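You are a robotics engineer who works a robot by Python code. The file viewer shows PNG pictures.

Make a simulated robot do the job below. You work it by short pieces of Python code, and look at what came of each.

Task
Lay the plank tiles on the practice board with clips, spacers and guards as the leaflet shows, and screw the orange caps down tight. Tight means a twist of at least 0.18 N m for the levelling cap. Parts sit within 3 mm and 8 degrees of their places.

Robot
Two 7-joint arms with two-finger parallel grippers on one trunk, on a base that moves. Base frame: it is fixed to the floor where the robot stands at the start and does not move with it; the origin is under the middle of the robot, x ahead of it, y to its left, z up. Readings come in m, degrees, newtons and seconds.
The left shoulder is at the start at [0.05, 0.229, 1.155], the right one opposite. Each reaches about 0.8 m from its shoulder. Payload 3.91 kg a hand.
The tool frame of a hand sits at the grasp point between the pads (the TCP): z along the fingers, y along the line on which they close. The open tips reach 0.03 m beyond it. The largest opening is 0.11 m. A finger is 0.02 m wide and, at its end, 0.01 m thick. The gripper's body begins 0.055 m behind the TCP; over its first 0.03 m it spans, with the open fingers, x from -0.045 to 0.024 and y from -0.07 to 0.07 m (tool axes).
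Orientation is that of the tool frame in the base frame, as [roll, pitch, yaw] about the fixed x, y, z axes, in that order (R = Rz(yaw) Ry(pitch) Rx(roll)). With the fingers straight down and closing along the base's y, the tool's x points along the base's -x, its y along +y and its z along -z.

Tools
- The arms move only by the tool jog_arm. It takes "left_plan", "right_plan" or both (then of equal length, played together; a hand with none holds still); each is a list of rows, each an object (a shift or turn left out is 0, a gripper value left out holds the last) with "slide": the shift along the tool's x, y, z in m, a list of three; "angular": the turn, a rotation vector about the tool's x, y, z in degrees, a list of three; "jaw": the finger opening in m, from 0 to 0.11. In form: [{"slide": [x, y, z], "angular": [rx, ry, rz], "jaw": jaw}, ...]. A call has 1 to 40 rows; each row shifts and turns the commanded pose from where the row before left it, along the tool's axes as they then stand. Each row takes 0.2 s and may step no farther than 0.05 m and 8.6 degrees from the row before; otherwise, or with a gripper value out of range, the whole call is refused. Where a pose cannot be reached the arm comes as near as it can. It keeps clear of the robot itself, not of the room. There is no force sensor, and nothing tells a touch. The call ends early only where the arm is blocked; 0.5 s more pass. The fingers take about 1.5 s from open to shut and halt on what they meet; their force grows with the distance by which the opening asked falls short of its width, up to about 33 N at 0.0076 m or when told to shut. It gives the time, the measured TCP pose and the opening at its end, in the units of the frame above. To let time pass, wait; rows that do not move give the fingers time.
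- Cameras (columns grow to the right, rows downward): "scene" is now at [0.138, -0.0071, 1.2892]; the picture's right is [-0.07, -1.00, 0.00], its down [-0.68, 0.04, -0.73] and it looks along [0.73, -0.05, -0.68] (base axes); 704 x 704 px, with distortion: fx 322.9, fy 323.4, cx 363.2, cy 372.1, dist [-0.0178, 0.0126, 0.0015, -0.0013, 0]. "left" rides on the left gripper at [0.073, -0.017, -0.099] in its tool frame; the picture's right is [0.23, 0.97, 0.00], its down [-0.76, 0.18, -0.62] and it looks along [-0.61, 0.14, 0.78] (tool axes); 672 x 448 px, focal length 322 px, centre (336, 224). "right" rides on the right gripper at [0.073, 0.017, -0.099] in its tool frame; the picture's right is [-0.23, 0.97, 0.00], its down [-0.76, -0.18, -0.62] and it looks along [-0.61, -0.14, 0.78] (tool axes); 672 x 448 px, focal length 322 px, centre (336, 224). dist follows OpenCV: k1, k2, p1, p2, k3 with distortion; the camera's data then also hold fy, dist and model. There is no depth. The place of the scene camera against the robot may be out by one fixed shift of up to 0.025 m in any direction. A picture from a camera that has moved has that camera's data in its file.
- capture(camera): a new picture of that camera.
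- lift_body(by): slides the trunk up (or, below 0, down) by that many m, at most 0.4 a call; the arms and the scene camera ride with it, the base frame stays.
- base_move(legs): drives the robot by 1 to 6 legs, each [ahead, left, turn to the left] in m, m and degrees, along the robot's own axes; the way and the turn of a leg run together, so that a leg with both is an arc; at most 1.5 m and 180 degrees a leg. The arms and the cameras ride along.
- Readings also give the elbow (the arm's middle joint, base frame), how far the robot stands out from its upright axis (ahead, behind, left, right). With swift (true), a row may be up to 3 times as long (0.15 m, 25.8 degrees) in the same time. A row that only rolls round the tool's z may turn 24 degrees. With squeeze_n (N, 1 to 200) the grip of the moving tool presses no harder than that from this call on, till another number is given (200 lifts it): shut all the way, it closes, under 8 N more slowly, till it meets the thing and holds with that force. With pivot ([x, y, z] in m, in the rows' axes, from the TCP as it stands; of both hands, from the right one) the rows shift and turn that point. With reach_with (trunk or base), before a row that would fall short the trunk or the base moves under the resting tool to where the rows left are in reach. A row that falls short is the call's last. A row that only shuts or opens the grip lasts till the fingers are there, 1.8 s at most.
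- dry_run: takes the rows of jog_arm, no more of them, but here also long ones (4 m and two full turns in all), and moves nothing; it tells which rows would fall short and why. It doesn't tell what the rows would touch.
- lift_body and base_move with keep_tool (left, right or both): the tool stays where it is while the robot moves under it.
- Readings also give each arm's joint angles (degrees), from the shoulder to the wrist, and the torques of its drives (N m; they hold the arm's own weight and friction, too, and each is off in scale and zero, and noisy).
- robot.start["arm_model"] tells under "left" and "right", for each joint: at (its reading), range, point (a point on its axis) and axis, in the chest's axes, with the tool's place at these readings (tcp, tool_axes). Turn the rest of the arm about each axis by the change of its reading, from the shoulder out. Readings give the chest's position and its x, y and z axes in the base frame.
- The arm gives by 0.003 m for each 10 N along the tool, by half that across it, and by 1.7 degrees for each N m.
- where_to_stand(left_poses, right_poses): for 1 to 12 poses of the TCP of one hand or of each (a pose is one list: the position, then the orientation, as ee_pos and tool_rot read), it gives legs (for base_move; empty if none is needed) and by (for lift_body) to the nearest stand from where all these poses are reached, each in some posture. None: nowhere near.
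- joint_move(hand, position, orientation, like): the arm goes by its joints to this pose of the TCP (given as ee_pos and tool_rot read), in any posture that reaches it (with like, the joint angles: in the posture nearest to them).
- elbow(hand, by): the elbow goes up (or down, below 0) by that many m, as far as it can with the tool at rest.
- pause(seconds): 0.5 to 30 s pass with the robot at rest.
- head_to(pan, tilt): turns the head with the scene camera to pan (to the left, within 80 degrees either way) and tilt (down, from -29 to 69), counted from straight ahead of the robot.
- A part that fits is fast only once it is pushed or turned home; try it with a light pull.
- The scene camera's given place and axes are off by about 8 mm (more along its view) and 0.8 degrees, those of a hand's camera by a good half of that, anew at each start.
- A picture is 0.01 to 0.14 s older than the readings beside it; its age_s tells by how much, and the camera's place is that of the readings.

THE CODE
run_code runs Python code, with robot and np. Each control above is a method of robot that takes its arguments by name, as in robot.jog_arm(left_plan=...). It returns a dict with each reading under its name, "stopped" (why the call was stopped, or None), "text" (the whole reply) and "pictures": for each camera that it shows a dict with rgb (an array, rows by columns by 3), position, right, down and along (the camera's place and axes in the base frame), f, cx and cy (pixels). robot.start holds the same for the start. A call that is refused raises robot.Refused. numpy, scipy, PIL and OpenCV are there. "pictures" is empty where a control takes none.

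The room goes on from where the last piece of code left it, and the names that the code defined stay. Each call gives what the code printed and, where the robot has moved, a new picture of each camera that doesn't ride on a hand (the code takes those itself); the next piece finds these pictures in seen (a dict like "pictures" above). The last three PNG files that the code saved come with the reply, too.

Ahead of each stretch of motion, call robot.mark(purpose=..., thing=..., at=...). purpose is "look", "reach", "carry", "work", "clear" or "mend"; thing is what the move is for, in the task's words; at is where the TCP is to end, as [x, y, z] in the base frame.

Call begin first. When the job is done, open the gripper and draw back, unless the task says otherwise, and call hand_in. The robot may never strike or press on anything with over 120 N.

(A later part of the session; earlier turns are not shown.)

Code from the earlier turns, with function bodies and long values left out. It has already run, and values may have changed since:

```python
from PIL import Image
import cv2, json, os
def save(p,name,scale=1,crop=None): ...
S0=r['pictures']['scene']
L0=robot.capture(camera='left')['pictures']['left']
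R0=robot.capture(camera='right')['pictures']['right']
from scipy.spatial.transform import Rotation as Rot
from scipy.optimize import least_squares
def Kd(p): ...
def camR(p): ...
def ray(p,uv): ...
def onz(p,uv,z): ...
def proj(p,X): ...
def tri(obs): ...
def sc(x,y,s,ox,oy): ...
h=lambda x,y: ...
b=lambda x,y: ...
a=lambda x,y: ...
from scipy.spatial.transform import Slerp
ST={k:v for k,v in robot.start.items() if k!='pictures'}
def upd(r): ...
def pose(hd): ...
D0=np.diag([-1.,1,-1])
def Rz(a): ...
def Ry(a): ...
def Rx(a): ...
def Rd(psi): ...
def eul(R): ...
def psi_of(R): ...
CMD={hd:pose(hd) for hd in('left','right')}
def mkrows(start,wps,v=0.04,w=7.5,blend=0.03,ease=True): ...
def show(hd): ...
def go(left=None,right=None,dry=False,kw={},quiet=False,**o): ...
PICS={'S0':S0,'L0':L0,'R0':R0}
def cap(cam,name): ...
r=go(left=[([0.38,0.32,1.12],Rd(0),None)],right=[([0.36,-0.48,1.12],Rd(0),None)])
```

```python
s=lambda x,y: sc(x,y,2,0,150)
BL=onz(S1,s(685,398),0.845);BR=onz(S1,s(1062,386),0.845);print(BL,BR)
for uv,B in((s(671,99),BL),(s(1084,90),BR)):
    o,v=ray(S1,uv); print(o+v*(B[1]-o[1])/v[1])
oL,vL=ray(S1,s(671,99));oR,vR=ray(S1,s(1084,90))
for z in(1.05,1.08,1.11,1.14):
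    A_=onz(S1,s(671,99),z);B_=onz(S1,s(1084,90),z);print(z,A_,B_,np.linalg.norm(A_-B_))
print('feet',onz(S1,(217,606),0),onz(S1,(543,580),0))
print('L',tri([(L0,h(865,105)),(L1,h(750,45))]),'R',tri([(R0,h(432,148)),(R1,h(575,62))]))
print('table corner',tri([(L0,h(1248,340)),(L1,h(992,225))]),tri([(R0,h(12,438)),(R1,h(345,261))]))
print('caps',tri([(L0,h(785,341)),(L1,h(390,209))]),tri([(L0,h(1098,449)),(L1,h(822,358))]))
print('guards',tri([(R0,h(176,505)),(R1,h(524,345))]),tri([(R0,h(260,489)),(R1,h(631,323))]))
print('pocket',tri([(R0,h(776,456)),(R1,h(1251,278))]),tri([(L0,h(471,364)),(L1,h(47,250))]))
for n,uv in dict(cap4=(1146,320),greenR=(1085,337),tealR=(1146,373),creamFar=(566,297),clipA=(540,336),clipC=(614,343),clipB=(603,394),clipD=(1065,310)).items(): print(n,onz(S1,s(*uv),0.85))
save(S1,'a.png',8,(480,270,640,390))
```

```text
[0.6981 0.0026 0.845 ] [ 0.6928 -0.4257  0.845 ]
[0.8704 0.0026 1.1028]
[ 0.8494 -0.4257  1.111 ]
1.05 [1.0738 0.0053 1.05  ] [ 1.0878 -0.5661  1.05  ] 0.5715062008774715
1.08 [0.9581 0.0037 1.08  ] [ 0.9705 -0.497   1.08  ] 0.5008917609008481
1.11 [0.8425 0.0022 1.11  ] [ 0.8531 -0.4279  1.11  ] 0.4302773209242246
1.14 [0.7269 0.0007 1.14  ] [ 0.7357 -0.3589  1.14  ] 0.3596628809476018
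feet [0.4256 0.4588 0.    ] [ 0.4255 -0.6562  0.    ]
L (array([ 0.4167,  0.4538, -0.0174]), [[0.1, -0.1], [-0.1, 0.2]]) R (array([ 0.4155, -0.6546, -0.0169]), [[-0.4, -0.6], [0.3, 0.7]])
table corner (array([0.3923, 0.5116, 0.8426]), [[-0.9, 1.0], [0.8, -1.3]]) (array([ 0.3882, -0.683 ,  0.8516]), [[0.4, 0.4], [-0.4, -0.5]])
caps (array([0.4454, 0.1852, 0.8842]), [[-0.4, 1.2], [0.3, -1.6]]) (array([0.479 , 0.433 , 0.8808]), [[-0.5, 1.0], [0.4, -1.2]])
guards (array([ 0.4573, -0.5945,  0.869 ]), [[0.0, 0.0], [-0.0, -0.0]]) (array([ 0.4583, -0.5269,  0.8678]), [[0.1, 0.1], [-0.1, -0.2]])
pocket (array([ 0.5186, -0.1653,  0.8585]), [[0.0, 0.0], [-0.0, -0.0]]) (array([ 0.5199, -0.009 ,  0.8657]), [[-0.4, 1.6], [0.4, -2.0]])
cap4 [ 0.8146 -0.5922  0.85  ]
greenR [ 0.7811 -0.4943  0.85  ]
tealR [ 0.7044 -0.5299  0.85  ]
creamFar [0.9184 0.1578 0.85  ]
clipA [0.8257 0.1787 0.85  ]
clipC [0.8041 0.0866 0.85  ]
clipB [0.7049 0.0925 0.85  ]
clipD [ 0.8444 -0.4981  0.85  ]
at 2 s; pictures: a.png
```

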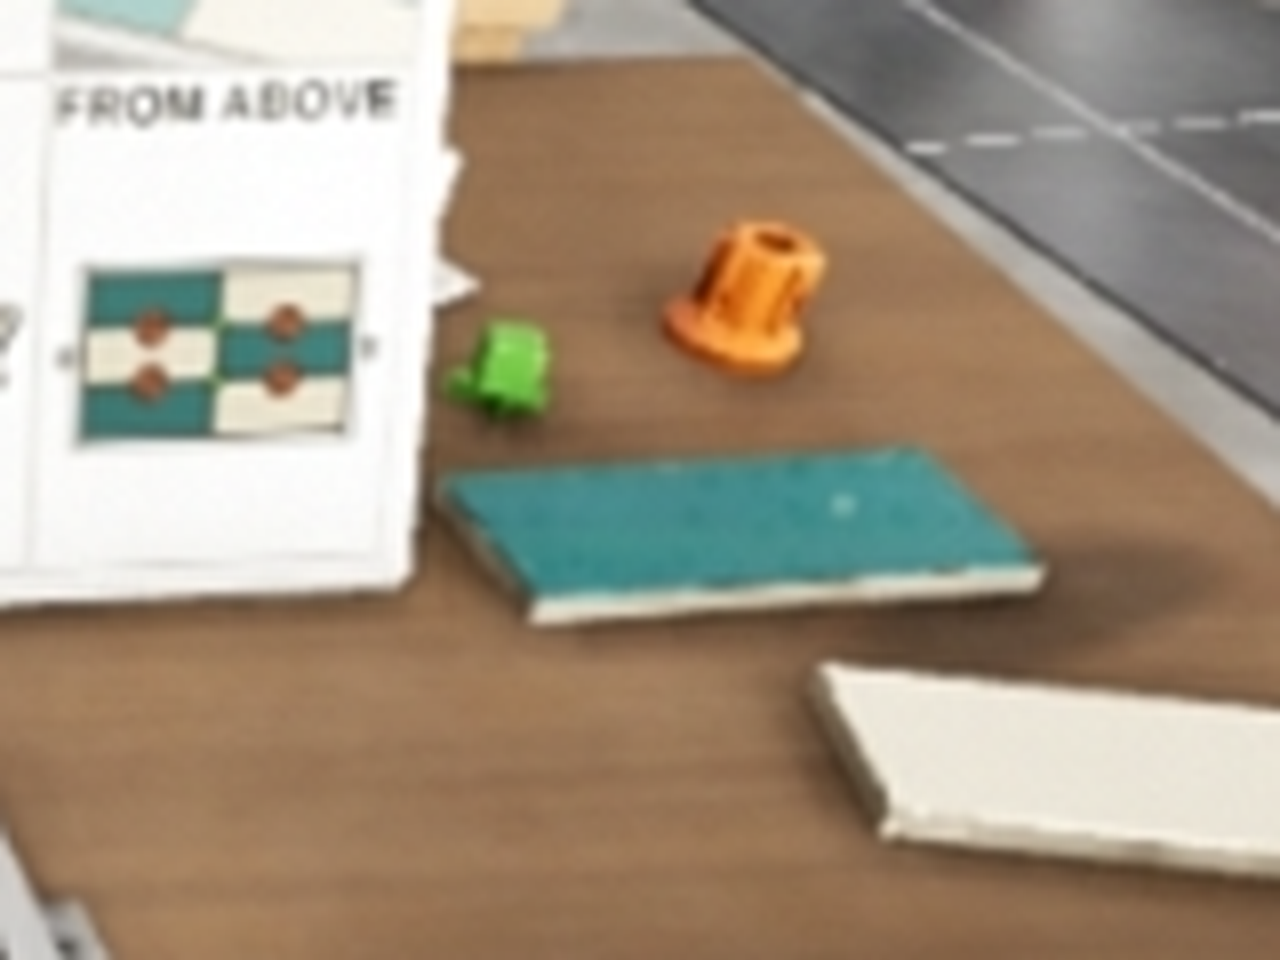

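```python
def drypath(hd,poses):
    p,R=CMD[hd];rows=[]
    for q,Q in poses:
        q=np.array(q,float)
        rows.append({'slide':(R.T@(q-p)).tolist(),'angular':np.degrees(Rot.from_matrix(R.T@Q).as_rotvec()).tolist()});p,R=q,Q
    r=robot.dry_run(**{hd+'_plan':rows});print(r['text']);return r
for z in(0.72,0.80):
    drypath('left',[([0.32,0.1,0.85],Rd(-90)),([0.3,0.05,z],Rd(-90))]+[([x,0.05,z],Rd(-90)) for x in np.arange(0.28,0.0,-0.02)])
drypath('left',[([0.32,0.1,0.85],Rd(0)),([0.3,0.0,0.75],Rd(0))]+[([x,0.0,0.75],Rd(0)) for x in np.arange(0.28,0.0,-0.02)])
print(robot.where_to_stand(left_poses=[[0.905,0.155,0.875]+eul(Rd(-90)),[0.445,0.185,0.89]+eul(Rd(0)),[0.5,-0.02,0.88]+eul(Rd(-90))],right_poses=[[0.9,-0.45,0.875]+eul(Rd(90)),[0.458,-0.6,0.88]+eul(Rd(0)),[0.5,-0.02,0.88]+eul(Rd(0))])['text'])
```

```text
left hand would fall short: row 6, 7, 8, 9, 10, 11, 12, 13, 14, 15, 16, 17 (row 6: the arm would meet the robot's body; short by 0.013 m and 0.0 degrees; no clear posture reaches the last pose from here; it does with the base 0.0 m ahead and -0.2 to the left; with reach_with the robot looks for a place from which the rows are in reach)
left hand would fall short: row 9, 10, 11, 12, 13, 14, 15, 16, 17 (row 9: the arm would meet the robot's body; short by 0.017 m and 0.0 degrees; no clear posture reaches the last pose from here; it does with the base 0.2 m ahead and 0.0 to the left; with reach_with the robot looks for a place from which the rows are in reach)
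left hand would fall short: row 7, 8, 9, 10, 11, 12, 13, 14, 15, 16, 17 (row 7: the arm would meet the robot's body; short by 0.006 m and 0.0 degrees; no clear posture reaches the last pose from here; it does with the base 0.2 m ahead and 0.0 to the left; with reach_with the robot looks for a place from which the rows are in reach)
legs: None
by: None
at 2 s; pictures: scene
```

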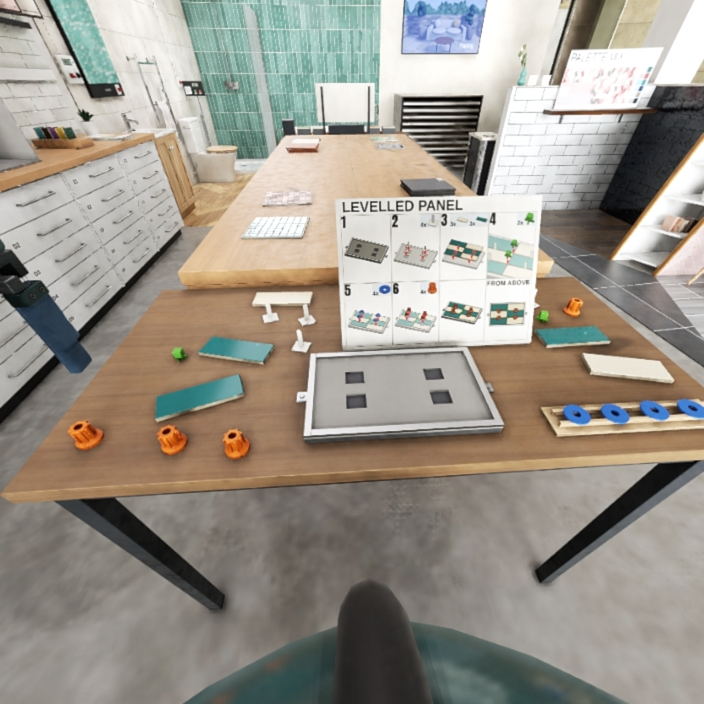

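```python
robot.mark(purpose='reach',thing='clips',at=[0.61,0.22,1.12])
r=upd(robot.base_move(legs=[[0.23,-0.10,0]]));print(r['text'])
CMD={hd:pose(hd) for hd in('left','right')}
cap('scene','S2');cap('left','L2');cap('right','R2')
save(L2,'b.png',2);save(R2,'c.png',2);save(S2,'a.png',2,(0,150,704,704))
```

```text
time_s: 4.5
left_ee_pos: [0.6111, 0.2198, 1.1195]
left_tool_rot: [180.0, 0.0, -179.8]
left_gripper_width: 0.1098
left_joint angles: [104.5, 68.2, -78.2, 112.0, 105.3, -111.1, 47.2]
left_joint torques: [7.77, -1.6, 5.62, -0.46, -0.12, 0.11, -0.13]
left_elbow: [0.4065, 0.4095, 1.1933]
right_ee_pos: [0.5911, -0.5785, 1.119]
right_tool_rot: [-180.0, 0.0, -179.8]
right_gripper_width: 0.1102
right_joint angles: [113.5, 84.7, -87.2, 99.3, -83.2, 115.6, -163.8]
right_joint torques: [9.56, -5.96, 6.28, -0.7, -0.02, 0.05, -0.03]
right_elbow: [0.326, -0.6362, 1.1779]
trunk travel left (down, up): [-0.379, 0.124]
robot x, y, heading: [0.2314, -0.0976, -0.0]
stands out: [0.429, 0.295, 0.575, 0.59]
chest position: [0.2309, -0.1003, 1.1593]
chest axes: [[1.0, 0.0031, -0.0004], [-0.0031, 1.0, 0.0002], [0.0004, -0.0002, 1.0]]
head pan, tilt: [-3.8, 42.9]
at 5 s; pictures: scene, b.png, c.png, a.png
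```

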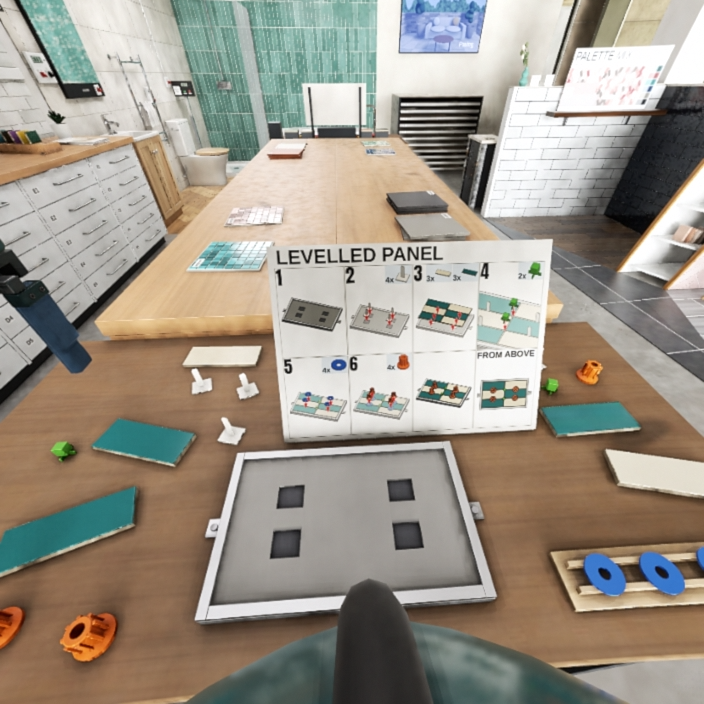

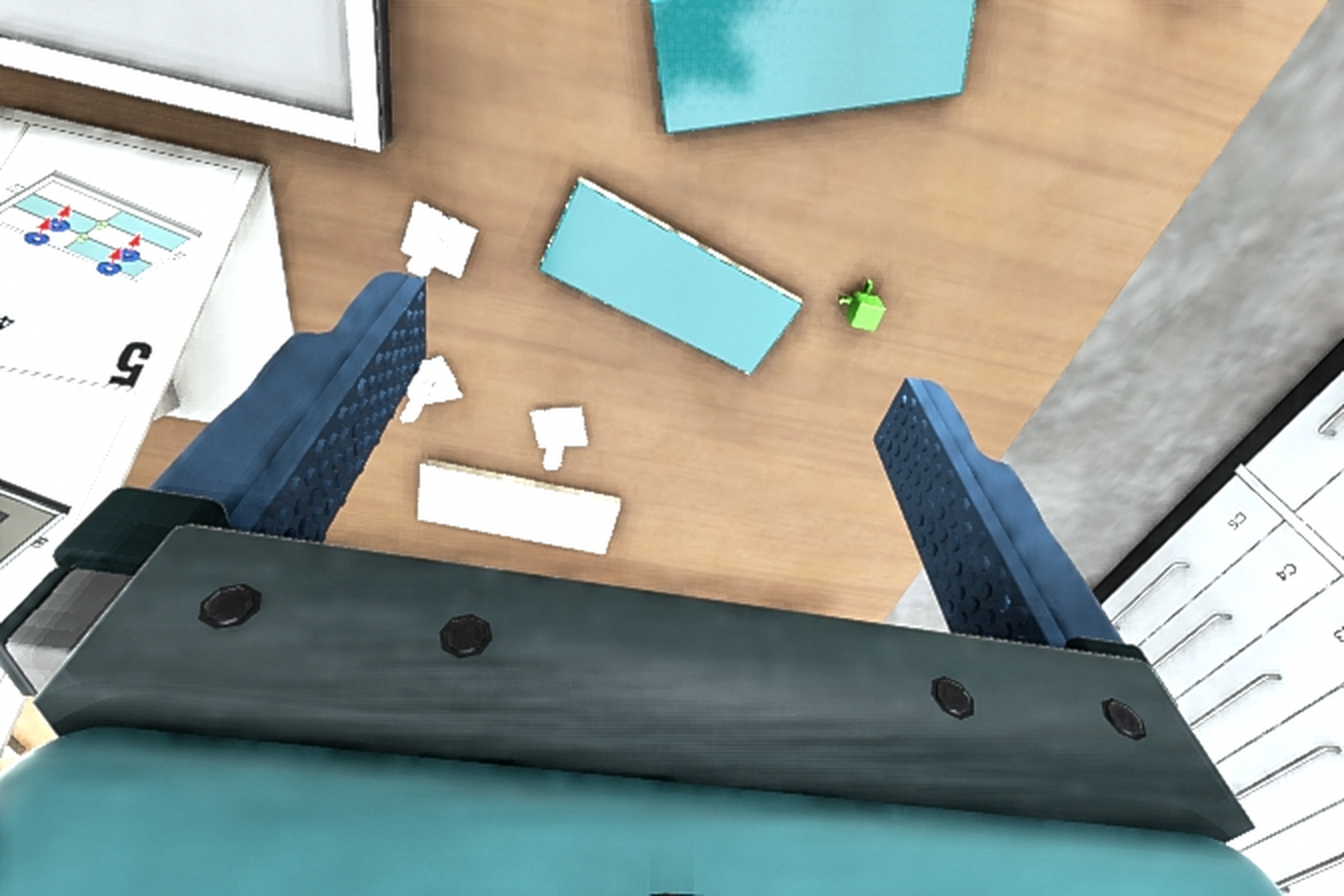

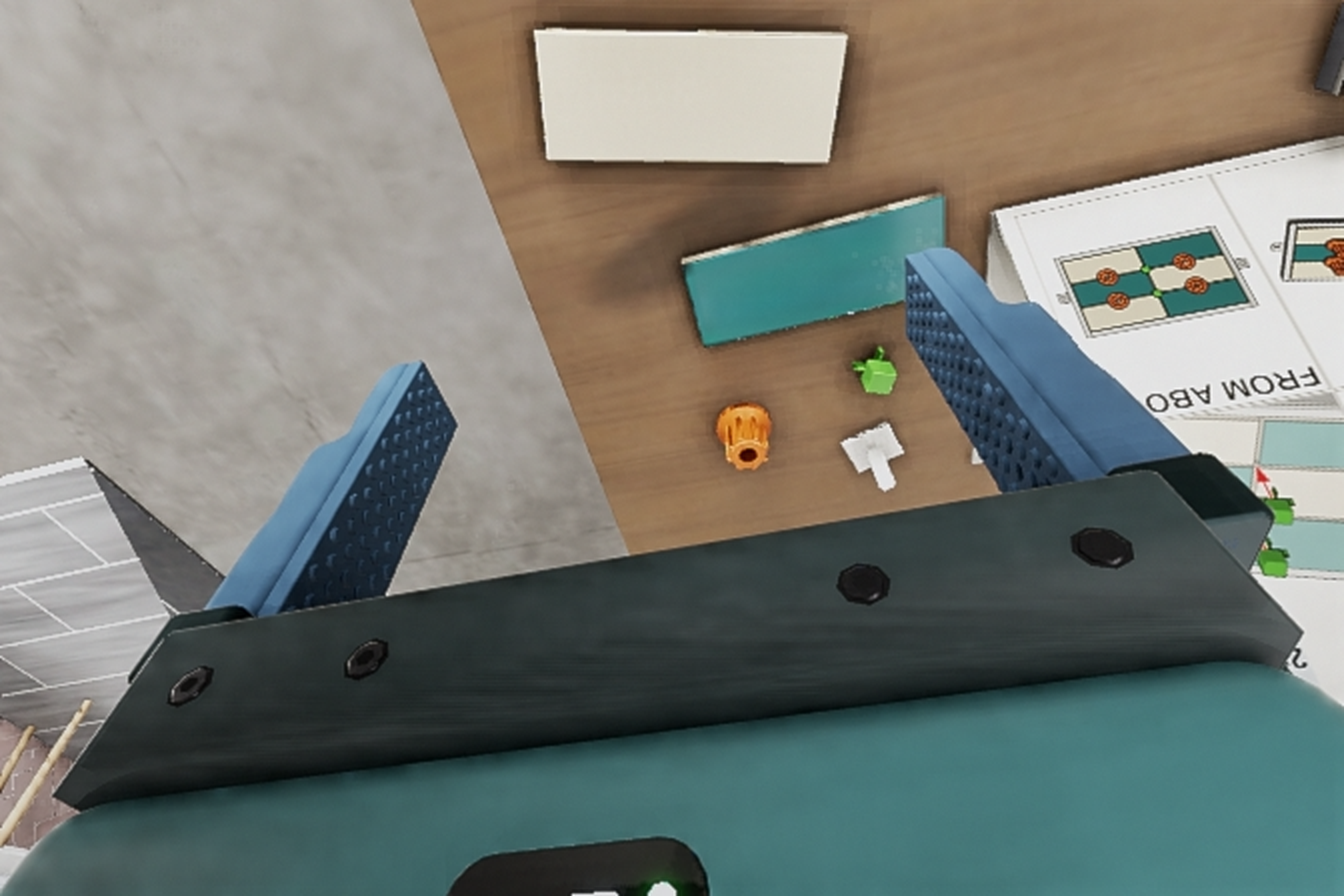

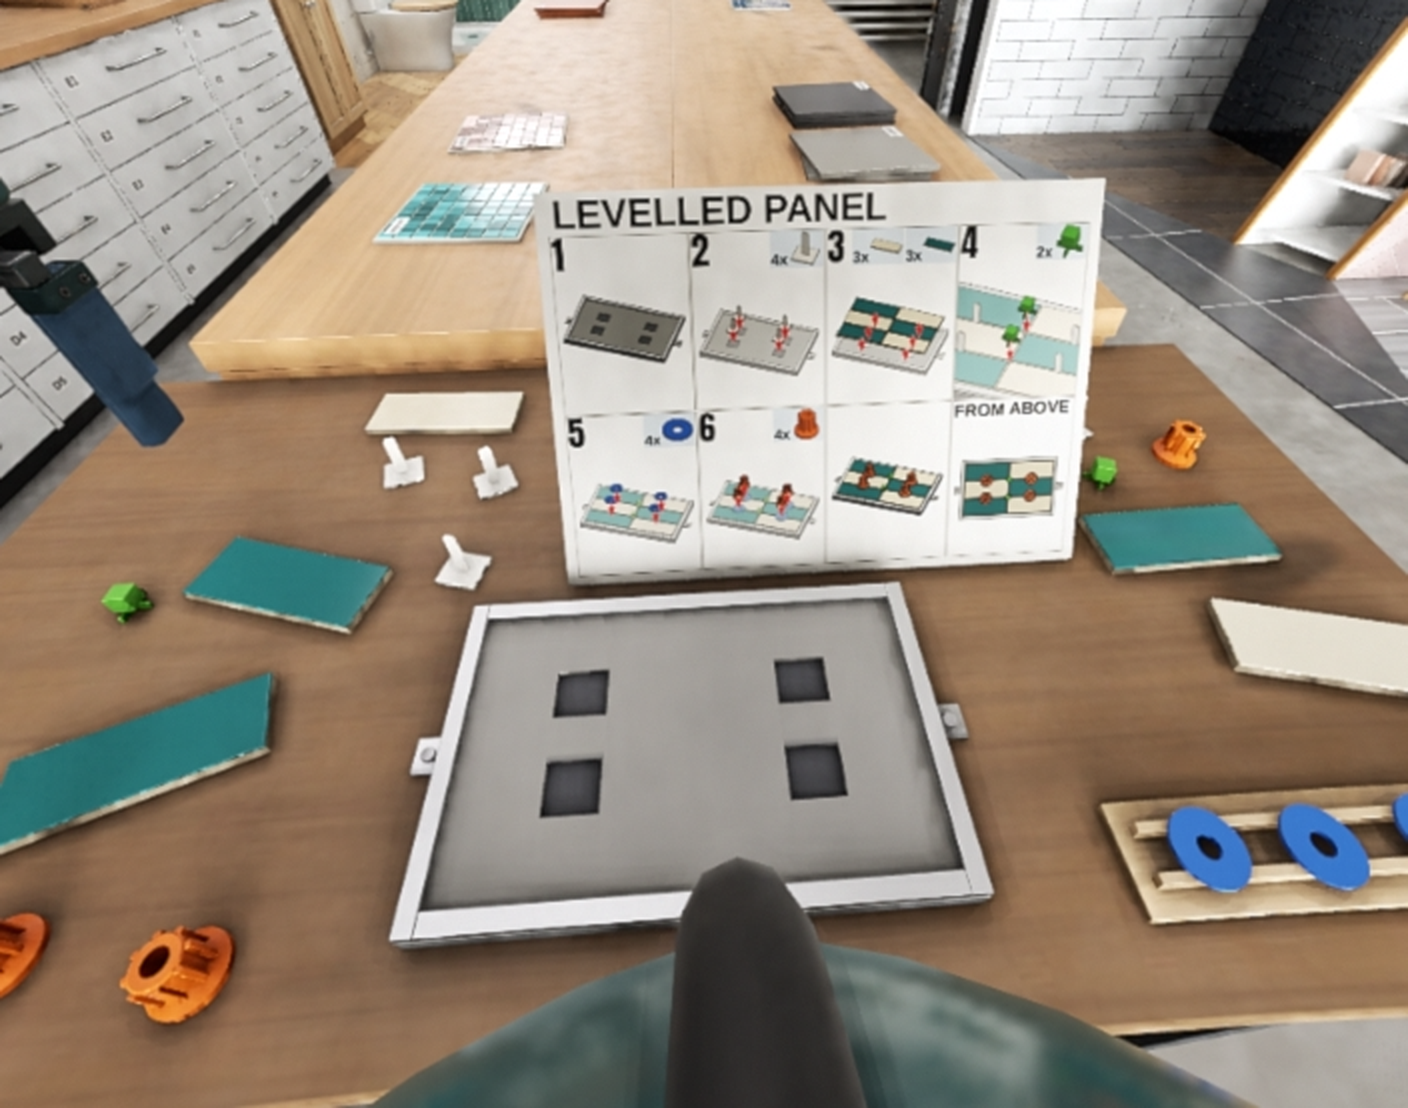

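```python
s2=lambda x,y: sc(x,y,2,0,150)
OBS={ # name: {pic: uv}
'tF0':{'S1':s(548,390),'S2':s2(391,567),'L0':h(661,567),'L1':h(385,512),'L2':h(540,267)},
'tF1':{'S1':s(527,424),'S2':s2(349,626),'L0':h(691,527),'L1':h(403,466),'L2':h(579,181)},
'tF2':{'S1':s(398,404),'S2':s2(186,592),'L0':h(831,584),'L1':h(588,535),'L2':h(802,304)},
'tF3':{'S1':s(428,373),'S2':s2(238,537),'L1':h(561,575),'L2':h(750,374)},
'tN0':{'S1':s(479,449),'S2':s2(272,673),'L0':h(750,508),'L1':h(460,441),'L2':h(668,133)},
'tN1':{'S1':s(486,485),'S2':s2(268,746),'L0':h(747,455),'L1':h(432,374)},
'tN3':{'S1':s(312,494),'L1':h(667,420),'L2':h(962,94)},
'tR0':{'S1':s(1070,360),'S2':s2(1081,514)},
'tR1':{'S1':s(1093,389),'S2':s2(1114,568),'R1':h(806,517),'R2':h(944,196)},
'tR2':{'S1':s(1220,381),'S2':s2(1281,553),'R1':h(626,552),'R2':h(682,265)},
'tR3':{'S1':s(1189,352),'S2':s2(1239,504),'R2':h(705,347)},
'cR0':{'S1':s(1164,406),'S2':s2(1212,599),'R1':h(724,501),'R2':h(830,162)},
'cR3':{'S1':s(1320,422),'R1':h(526,501),'R2':h(546,159)},
'cap1':{'S0':a(765,696),'S1':s(465,567),'S2':s2(155,963),'L0':h(785,341),'L1':h(390,209)},
'cap2':{'S0':a(501,680),'S1':s(333,560),'L1':h(589,278)},
'cap3':{'S0':a(147,662),'S1':s(155,553),'L0':h(1098,449),'L1':h(822,358)},
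'cap4':{'S1':sc(776,240,8,480,270),'S2':s2(1190,428),'R2':h(748,455)},
'g1':{'S1':s(1153,527),'S2':s2(1209,848),'R1':h(865,272)},
'g2':{'S1':s(1230,526),'S2':s2(1323,845),'R1':h(749,293)},
'g3':{'S1':s(1309,520),'R0':h(260,489),'R1':h(631,323)},
'g4':{'S1':s(1385,516),'R0':h(176,505),'R1':h(524,345)},
'pNL':{'S0':b(305,399),'S2':s2(571,787),'L0':h(471,364),'L1':h(47,250)},
'pFL':{'S0':b(298,305),'S2':s2(581,693),'L0':h(469,434),'L1':h(81,343)},
'pNR':{'S0':b(646,382),'S2':s2(816,770),'L0':h(229,319),'R0':h(776,456),'R1':h(1251,278)},
'pFR':{'S0':b(615,290),'S2':s2(802,679),'R1':h(1221,365)},
'bNL':{'S0':b(95,540),'S2':s2(390,940),'L0':h(617,296),'R0':h(1178,291),'L1':h(190,157)},
'bNR':{'S0':b(895,497),'S2':s2(993,893),'L0':h(32,179),'R0':h(626,400),'R1':h(1115,194)},
'bFL':{'S1':s(622,407),'S2':s2(476,606),'L0':h(573,525),'L2':h(379,151)},
'tabL':{'S1':s(3,688),'L0':h(1248,340),'L1':h(992,225)},
'tabR':{'R0':h(12,438),'R1':h(345,261)},
}
CAL={'scene':np.zeros(6),'left':np.zeros(6),'right':np.zeros(6)}
def corr(p,cal=None,d=None):
    c=CAL[p['cam']] if cal is None else cal
    if 'R_' not in p: p['R_']=camR(p)
    R=p['R_'];o=np.array(p['position'])+R@c[:3];R=R@Rot.from_rotvec(c[3:]).as_matrix()
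    if d is None: d=p.get('d')
    if d is not None: o=o+d[:3];R=Rot.from_rotvec(d[3:]).as_matrix()@R
    q=dict(p);q.update(position=o,right=R[:,0],down=R[:,1],along=R[:,2]);return q
names=list(OBS);pn=sorted({k for o in OBS.values() for k in o})
X0=np.array([tri([(PICS[k],uv) for k,uv in OBS[n].items()])[0] for n in names])
def res(x,rep=False):
    cal={c:x[6*i:6*i+6] for i,c in enumerate(CAL)};ds=x[18:18+6*len(pn)].reshape(-1,6);X=x[18+6*len(pn):].reshape(-1,3)
    out=[]
    for i,k in enumerate(pn):
        q=corr(PICS[k],cal[PICS[k]['cam']],ds[i]);idx=[j for j,n in enumerate(names) if k in OBS[n]]
        e=proj(q,X[idx])-np.array([OBS[names[j]][k] for j in idx]);out.append(e.ravel()/0.5)
        if rep: print(k,np.sqrt((e**2).mean()).round(2),[(names[j],v.round(1)) for j,v in zip(idx,e) if np.abs(v).max()>0.9],ds[i]*1e3)
    out+=[cal['scene']/np.array([.015]*3+[.012]*3),cal['left']/np.array([.003]*3+[.007]*3),cal['right']/np.array([.003]*3+[.007]*3),(ds/np.array([.001]*3+[.0015]*3)).ravel()]
    return np.concatenate(out)
x0=np.r_[np.zeros(18+6*len(pn)),X0.ravel()]
so=least_squares(res,x0,loss='soft_l1',x_scale=1e-3);res(so.x,True)
for i,c in enumerate(CAL): CAL[c]=so.x[6*i:6*i+6];print(c,CAL[c][:3]*1e3,np.degrees(CAL[c][3:]))
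for i,k in enumerate(pn): PICS[k]['d']=so.x[18+6*i:24+6*i]
PT=dict(zip(names,so.x[18+6*len(pn):].reshape(-1,3)))
for n in names: print(n,PT[n])
```

```text
L0 0.4 [('bNR', array([ 0.2, -1.2]))] [ 0.8512 -0.2963  0.3553 -0.4511 -1.1001 -0.3382]
L1 0.3 [('tF0', array([-0.2,  1. ]))] [-0.6045  0.4907 -0.1508  0.7219  0.6926 -0.0797]
L2 0.19 [] [-0.3168 -0.175  -0.244  -0.0632  0.2285  0.2983]
R0 0.16 [] [ 0.5929 -0.0165 -0.2698  0.0996 -0.3661  0.3839]
R1 0.13 [] [ 0.1307  0.5453 -0.0289  0.4625  0.0969  0.0764]
R2 0.29 [] [-0.5079 -0.5541  0.3665 -0.2941  0.253  -0.4026]
S0 0.29 [] [-0.0365 -0.1564  0.2328 -0.3988 -0.1778 -0.2526]
S1 0.38 [('tN1', array([0.9, 0.3])), ('cap1', array([-0.2,  1.3]))] [-0.5418 -0.0489 -0.1735 -0.0749 -0.1054 -0.1884]
S2 0.33 [] [ 0.5732  0.2492 -0.0593  0.5165  0.347   0.4617]
scene [-9.5592  3.2179 -2.3682] [-0.2184 -0.0781  0.0549]
left [ 0.2263 -1.6969 -0.611 ] [-0.0863  0.0518  0.2722]
right [0.1856 1.8597 0.6845] [0.0633 0.4141 0.1477]
tF0 [0.7027 0.162  0.853 ]
tF1 [0.6495 0.1772 0.8518]
tF2 [0.6909 0.3207 0.8523]
tF3 [0.7459 0.3052 0.8521]
tN0 [0.6146 0.2187 0.8533]
tN1 [0.5616 0.1988 0.8534]
tN3 [0.5636 0.3589 0.8533]
tR0 [ 0.7293 -0.4417  0.8462]
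tR1 [ 0.6641 -0.436   0.8536]
tR2 [ 0.6703 -0.586   0.8532]
tR3 [ 0.7253 -0.5834  0.8552]
cR0 [ 0.6303 -0.4968  0.8554]
cR3 [ 0.5954 -0.6442  0.8549]
cap1 [0.4448 0.1858 0.8821]
cap2 [0.4592 0.2905 0.8823]
cap3 [0.4785 0.4343 0.8812]
cap4 [ 0.7987 -0.5691  0.8818]
g1 [ 0.4622 -0.384   0.8649]
g2 [ 0.46   -0.4513  0.8644]
g3 [ 0.4619 -0.5239  0.8656]
g4 [ 0.4614 -0.5921  0.8659]
pNL [ 0.5191 -0.0089  0.8635]
pFL [ 0.579  -0.0088  0.8645]
pNR [ 0.5196 -0.1623  0.8623]
pFR [ 0.5806 -0.1622  0.8626]
bNL [0.4487 0.0794 0.8625]
bNR [ 0.4489 -0.2506  0.8637]
bFL [0.6529 0.0777 0.8667]
tabL [0.3923 0.5133 0.8426]
tabR [ 0.3924 -0.6813  0.8476]
at 5 s; pictures: none, as the robot has not moved
```

```python
def avgcap(cam,name,n=4):
    ims=[]
    for i in range(n):
        p=cap(cam,name);ims.append(p['rgb'].astype(np.float32))
    p['rgb']=np.clip(np.mean(ims,0)+.5,0,255).astype(np.uint8);p['sd']=np.std(ims,0).mean();return p
for c,n in(('scene','S2'),('left','L2'),('right','R2')):
    d=PICS[n]['d'];p=avgcap(c,n);p['d']=d;print(p['sd'])
def zoom(p,box,s,rot=False):
    im=Image.fromarray(p['rgb']).crop(box);im=im.resize((im.width*s,im.height*s),Image.BICUBIC)
    return im.rotate(180) if rot else im
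def mont(ims,name,cols=None):
    cols=cols or len(ims);W=max(i.width for i in ims);H=max(i.height for i in ims)
    M=Image.new('RGB',(W*cols,H*((len(ims)+cols-1)//cols)))
    for k,i in enumerate(ims): M.paste(i,(W*(k%cols),H*(k//cols)))
    M.save(name)
mont([zoom(S2,(180,355,280,455),7),zoom(L2,(190,90,310,240),5),zoom(R2,(350,160,470,260),6),zoom(R2,(520,100,672,300),4,True)],'a.png',2)
save(S2,'b.png',5,(270,235,560,445))
save(S2,'c.png',4,(185,430,505,635))
```

```text
0.60277075
6.4147573
4.8472056
at 5 s; pictures: a.png, b.png, c.png
```

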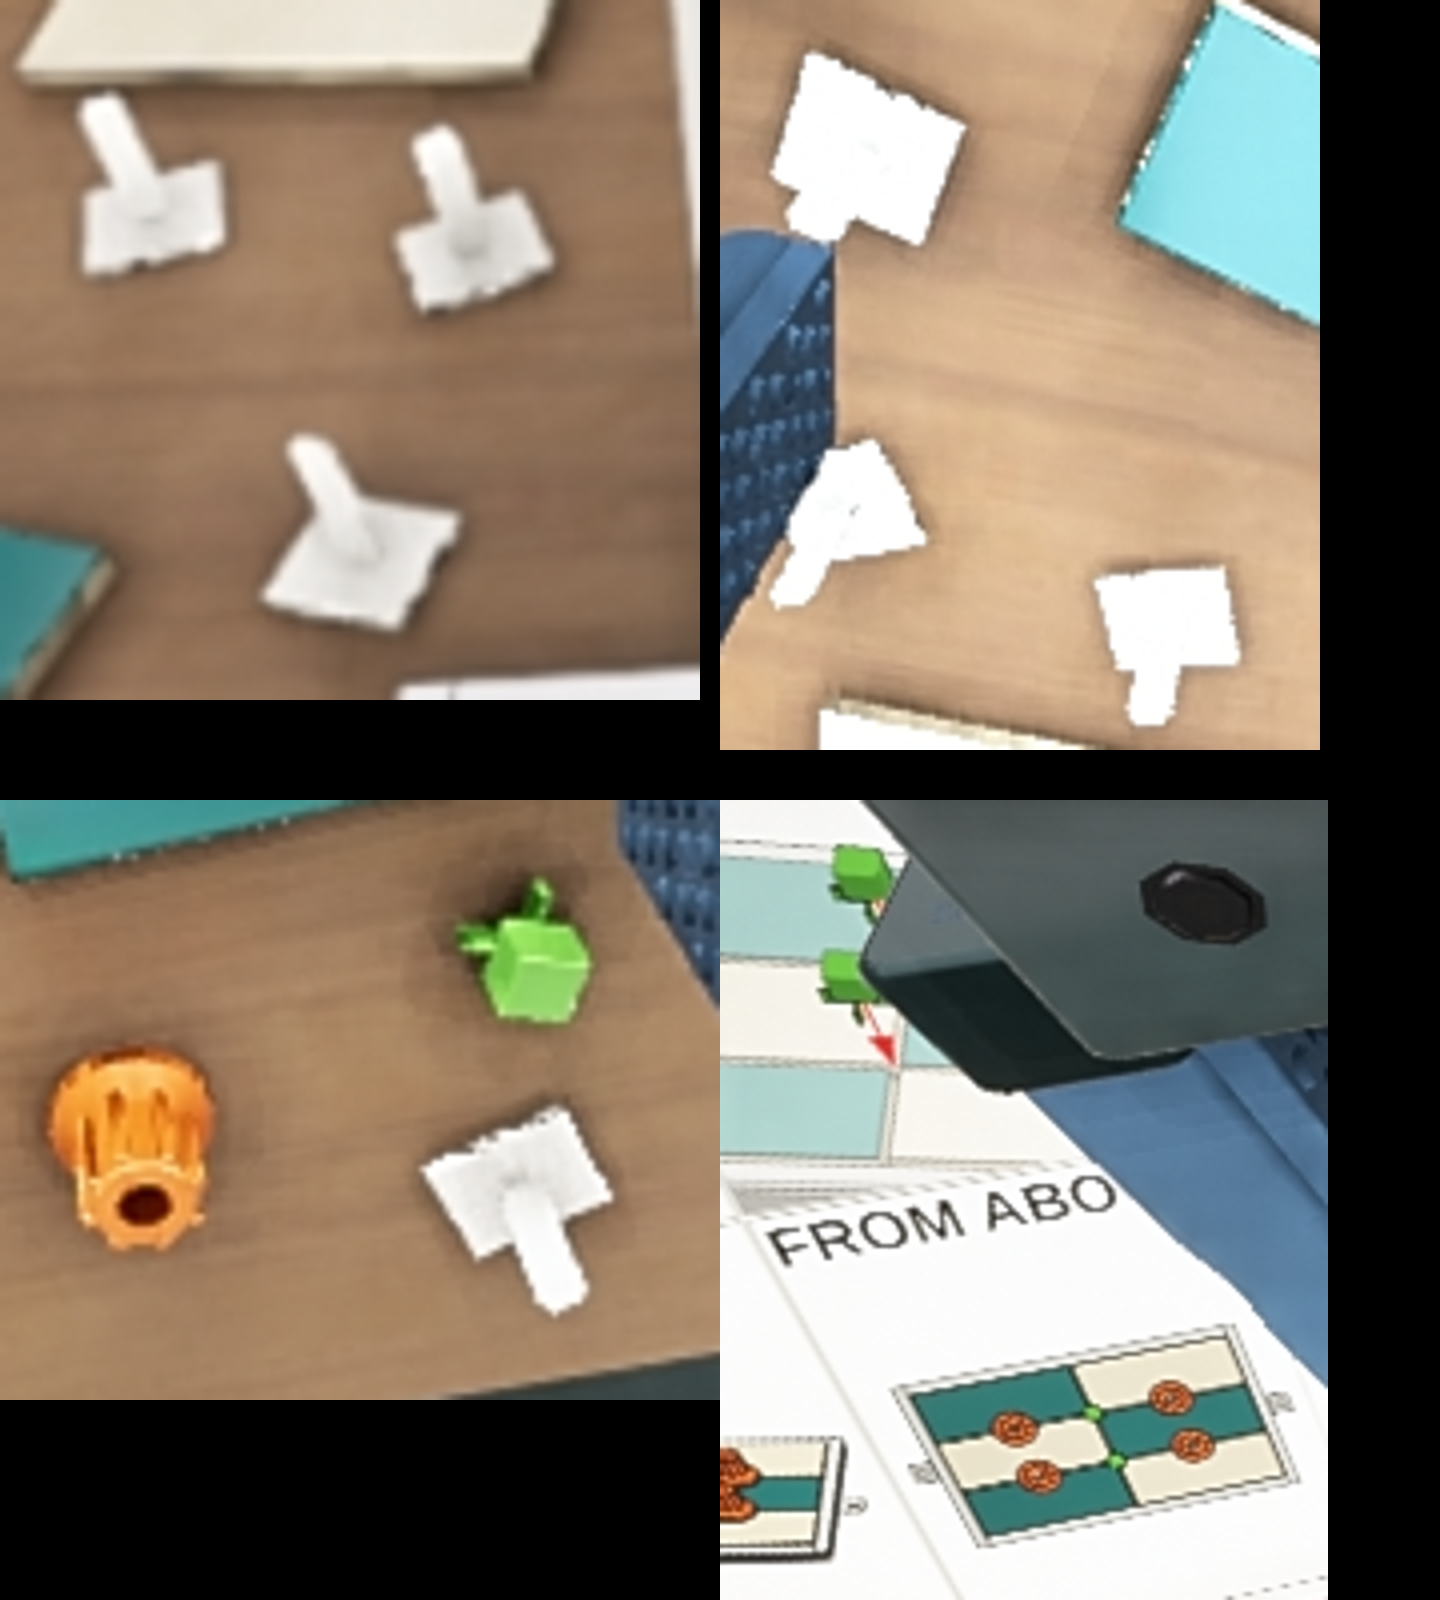

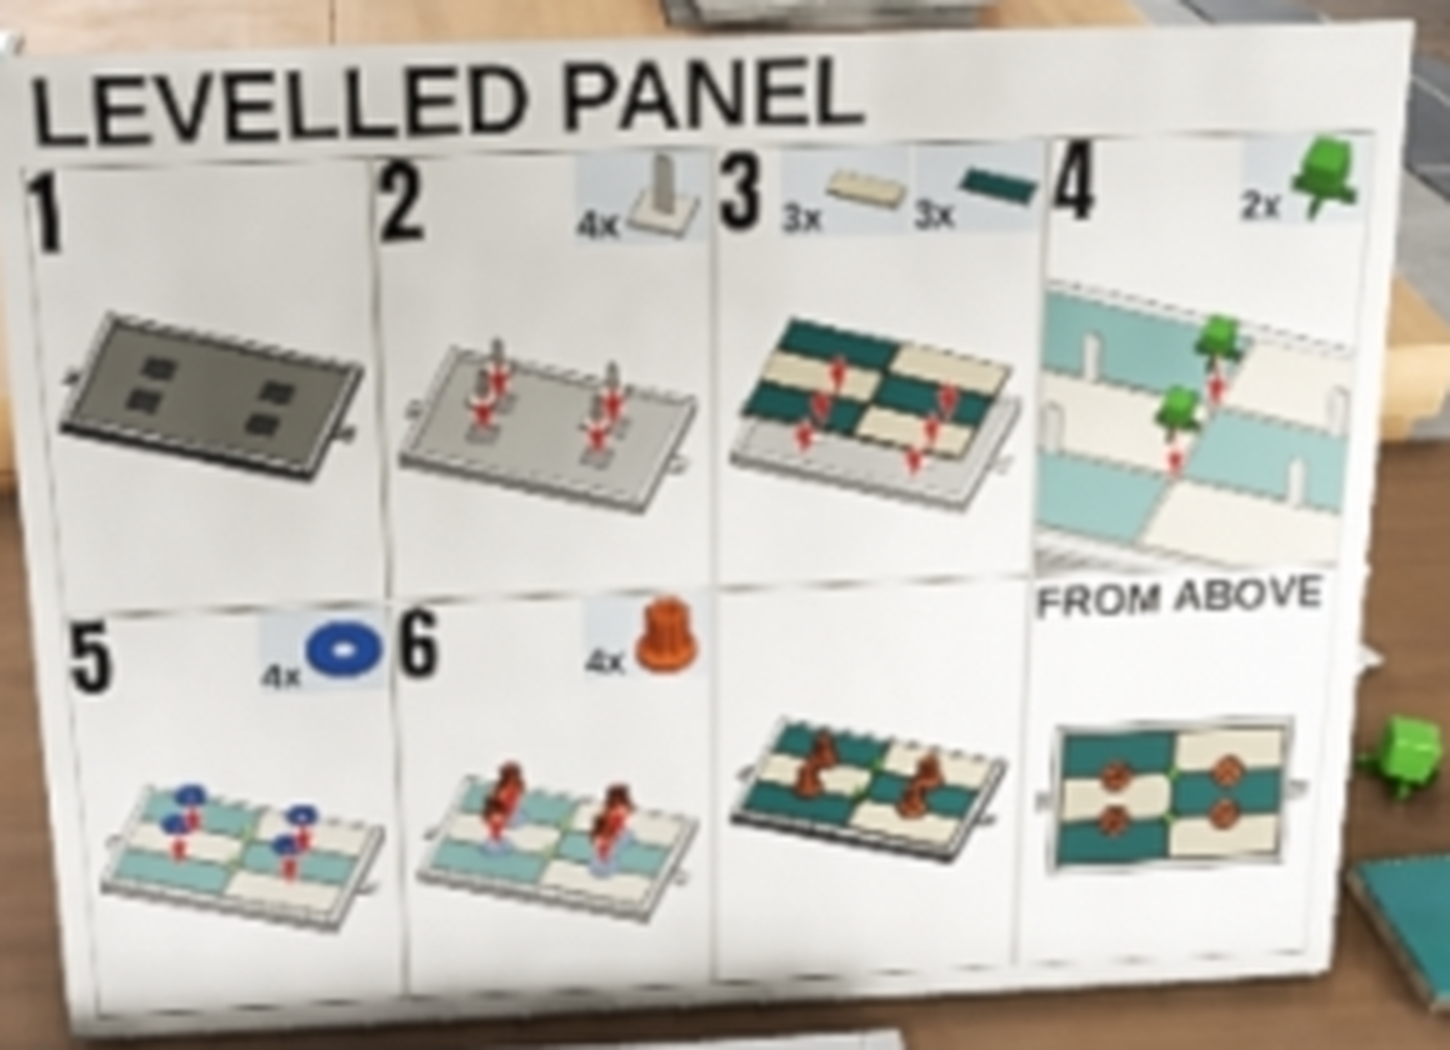

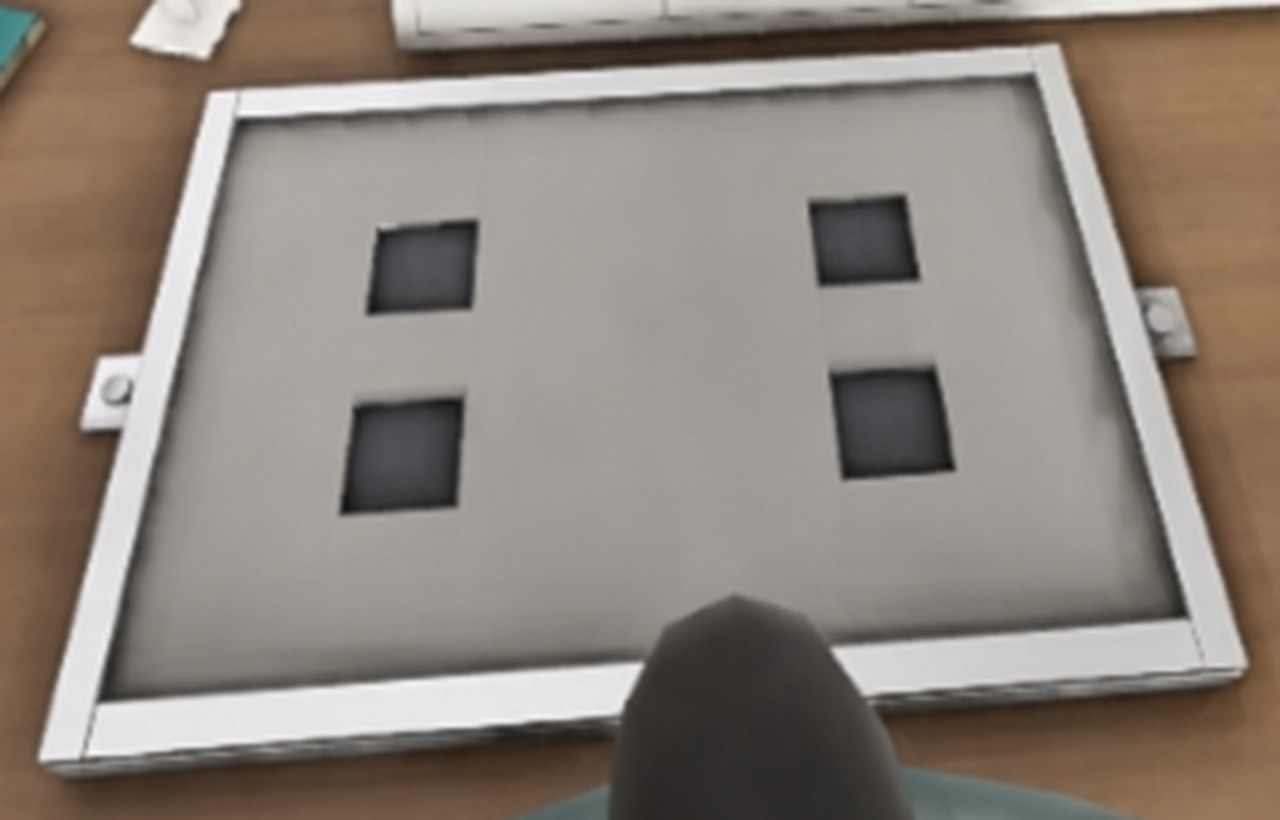

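```python
from PIL import ImageDraw
def overlay(q,box,s,polys=[],pts=[],rot=False,gamma=1):
    rgb=q['rgb'] if gamma==1 else (255*(q['rgb']/255.)**gamma).astype(np.uint8)
    im=Image.fromarray(rgb).crop(box);im=im.resize((im.width*s,im.height*s),Image.BICUBIC);d=ImageDraw.Draw(im)
    f=lambda uv:[((u-box[0]+.5)*s-.5,(v-box[1]+.5)*s-.5) for u,v in uv]
    for P in polys:
        col='red'
        if isinstance(P,tuple): P,col=P
        d.line(f(proj(q,P)),fill=col,width=1)
    for U in pts:
        for u,v in f(np.atleast_2d(U)): d.ellipse((u-1.5,v-1.5,u+1.5,v+1.5),fill='yellow')
    return im.rotate(180) if rot else im
def toolcam(p,cal=None):
    q=corr(p,cal,np.zeros(6));t,R=p['tcp']
    q['position']=R.T@(q['position']-t)
    for k in('right','down','along'): q[k]=R.T@q[k]
    return q
ims=[]
for p in(L2,R2):
    q0=toolcam(p,np.zeros(6));print(q0['position'],q0['right'],q0['down'],q0['along'])
    q=toolcam(p);w=0.055
    pl=[np.array([[.01,sg*w,-.05],[.01,sg*w,.03],[-.01,sg*w,.03],[-.01,sg*w,-.05]]) for sg in(1,-1)]+[np.array([[.01,sg*w,.03],[.01,sg*(w+.01),.03],[.01,sg*(w+.01),0]]) for sg in(1,-1)]
    ims+=[overlay(q,(100,110,250,290),4,pl),overlay(q,(420,110,570,290),4,pl)]
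mont(ims,'a.png',2)
for p in (L0,L1,R0,R1):
    q0=toolcam(p,np.zeros(6));print(q0['position'],q0['right'],q0['down'],q0['along'])
```

```text
[ 0.0732 -0.0173 -0.0982] [0.2259 0.9741 0.0001] [-0.7622  0.1768 -0.6227] [-0.6066  0.1406  0.7825]
[ 0.0723  0.0199 -0.0992] [-0.2278  0.9737  0.0016] [-0.7621 -0.1773 -0.6227] [-0.606  -0.1431  0.7825]
[ 0.0736 -0.0176 -0.0968] [ 0.227   0.9739 -0.0006] [-0.7616  0.1772 -0.6234] [-0.607   0.1419  0.7819]
[ 0.0732 -0.0178 -0.0989] [0.2281 0.9736 0.0021] [-0.761   0.1796 -0.6234] [-0.6074  0.1406  0.7819]
[ 0.0748  0.0189 -0.0992] [-0.2263  0.9741  0.0011] [-0.7624 -0.1764 -0.6226] [-0.6063 -0.1418  0.7825]
[ 0.0731  0.0189 -0.0957] [-0.2288  0.9735  0.0004] [-0.76   -0.1783 -0.625 ] [-0.6084 -0.1433  0.7806]
at 5 s; pictures: a.png
```

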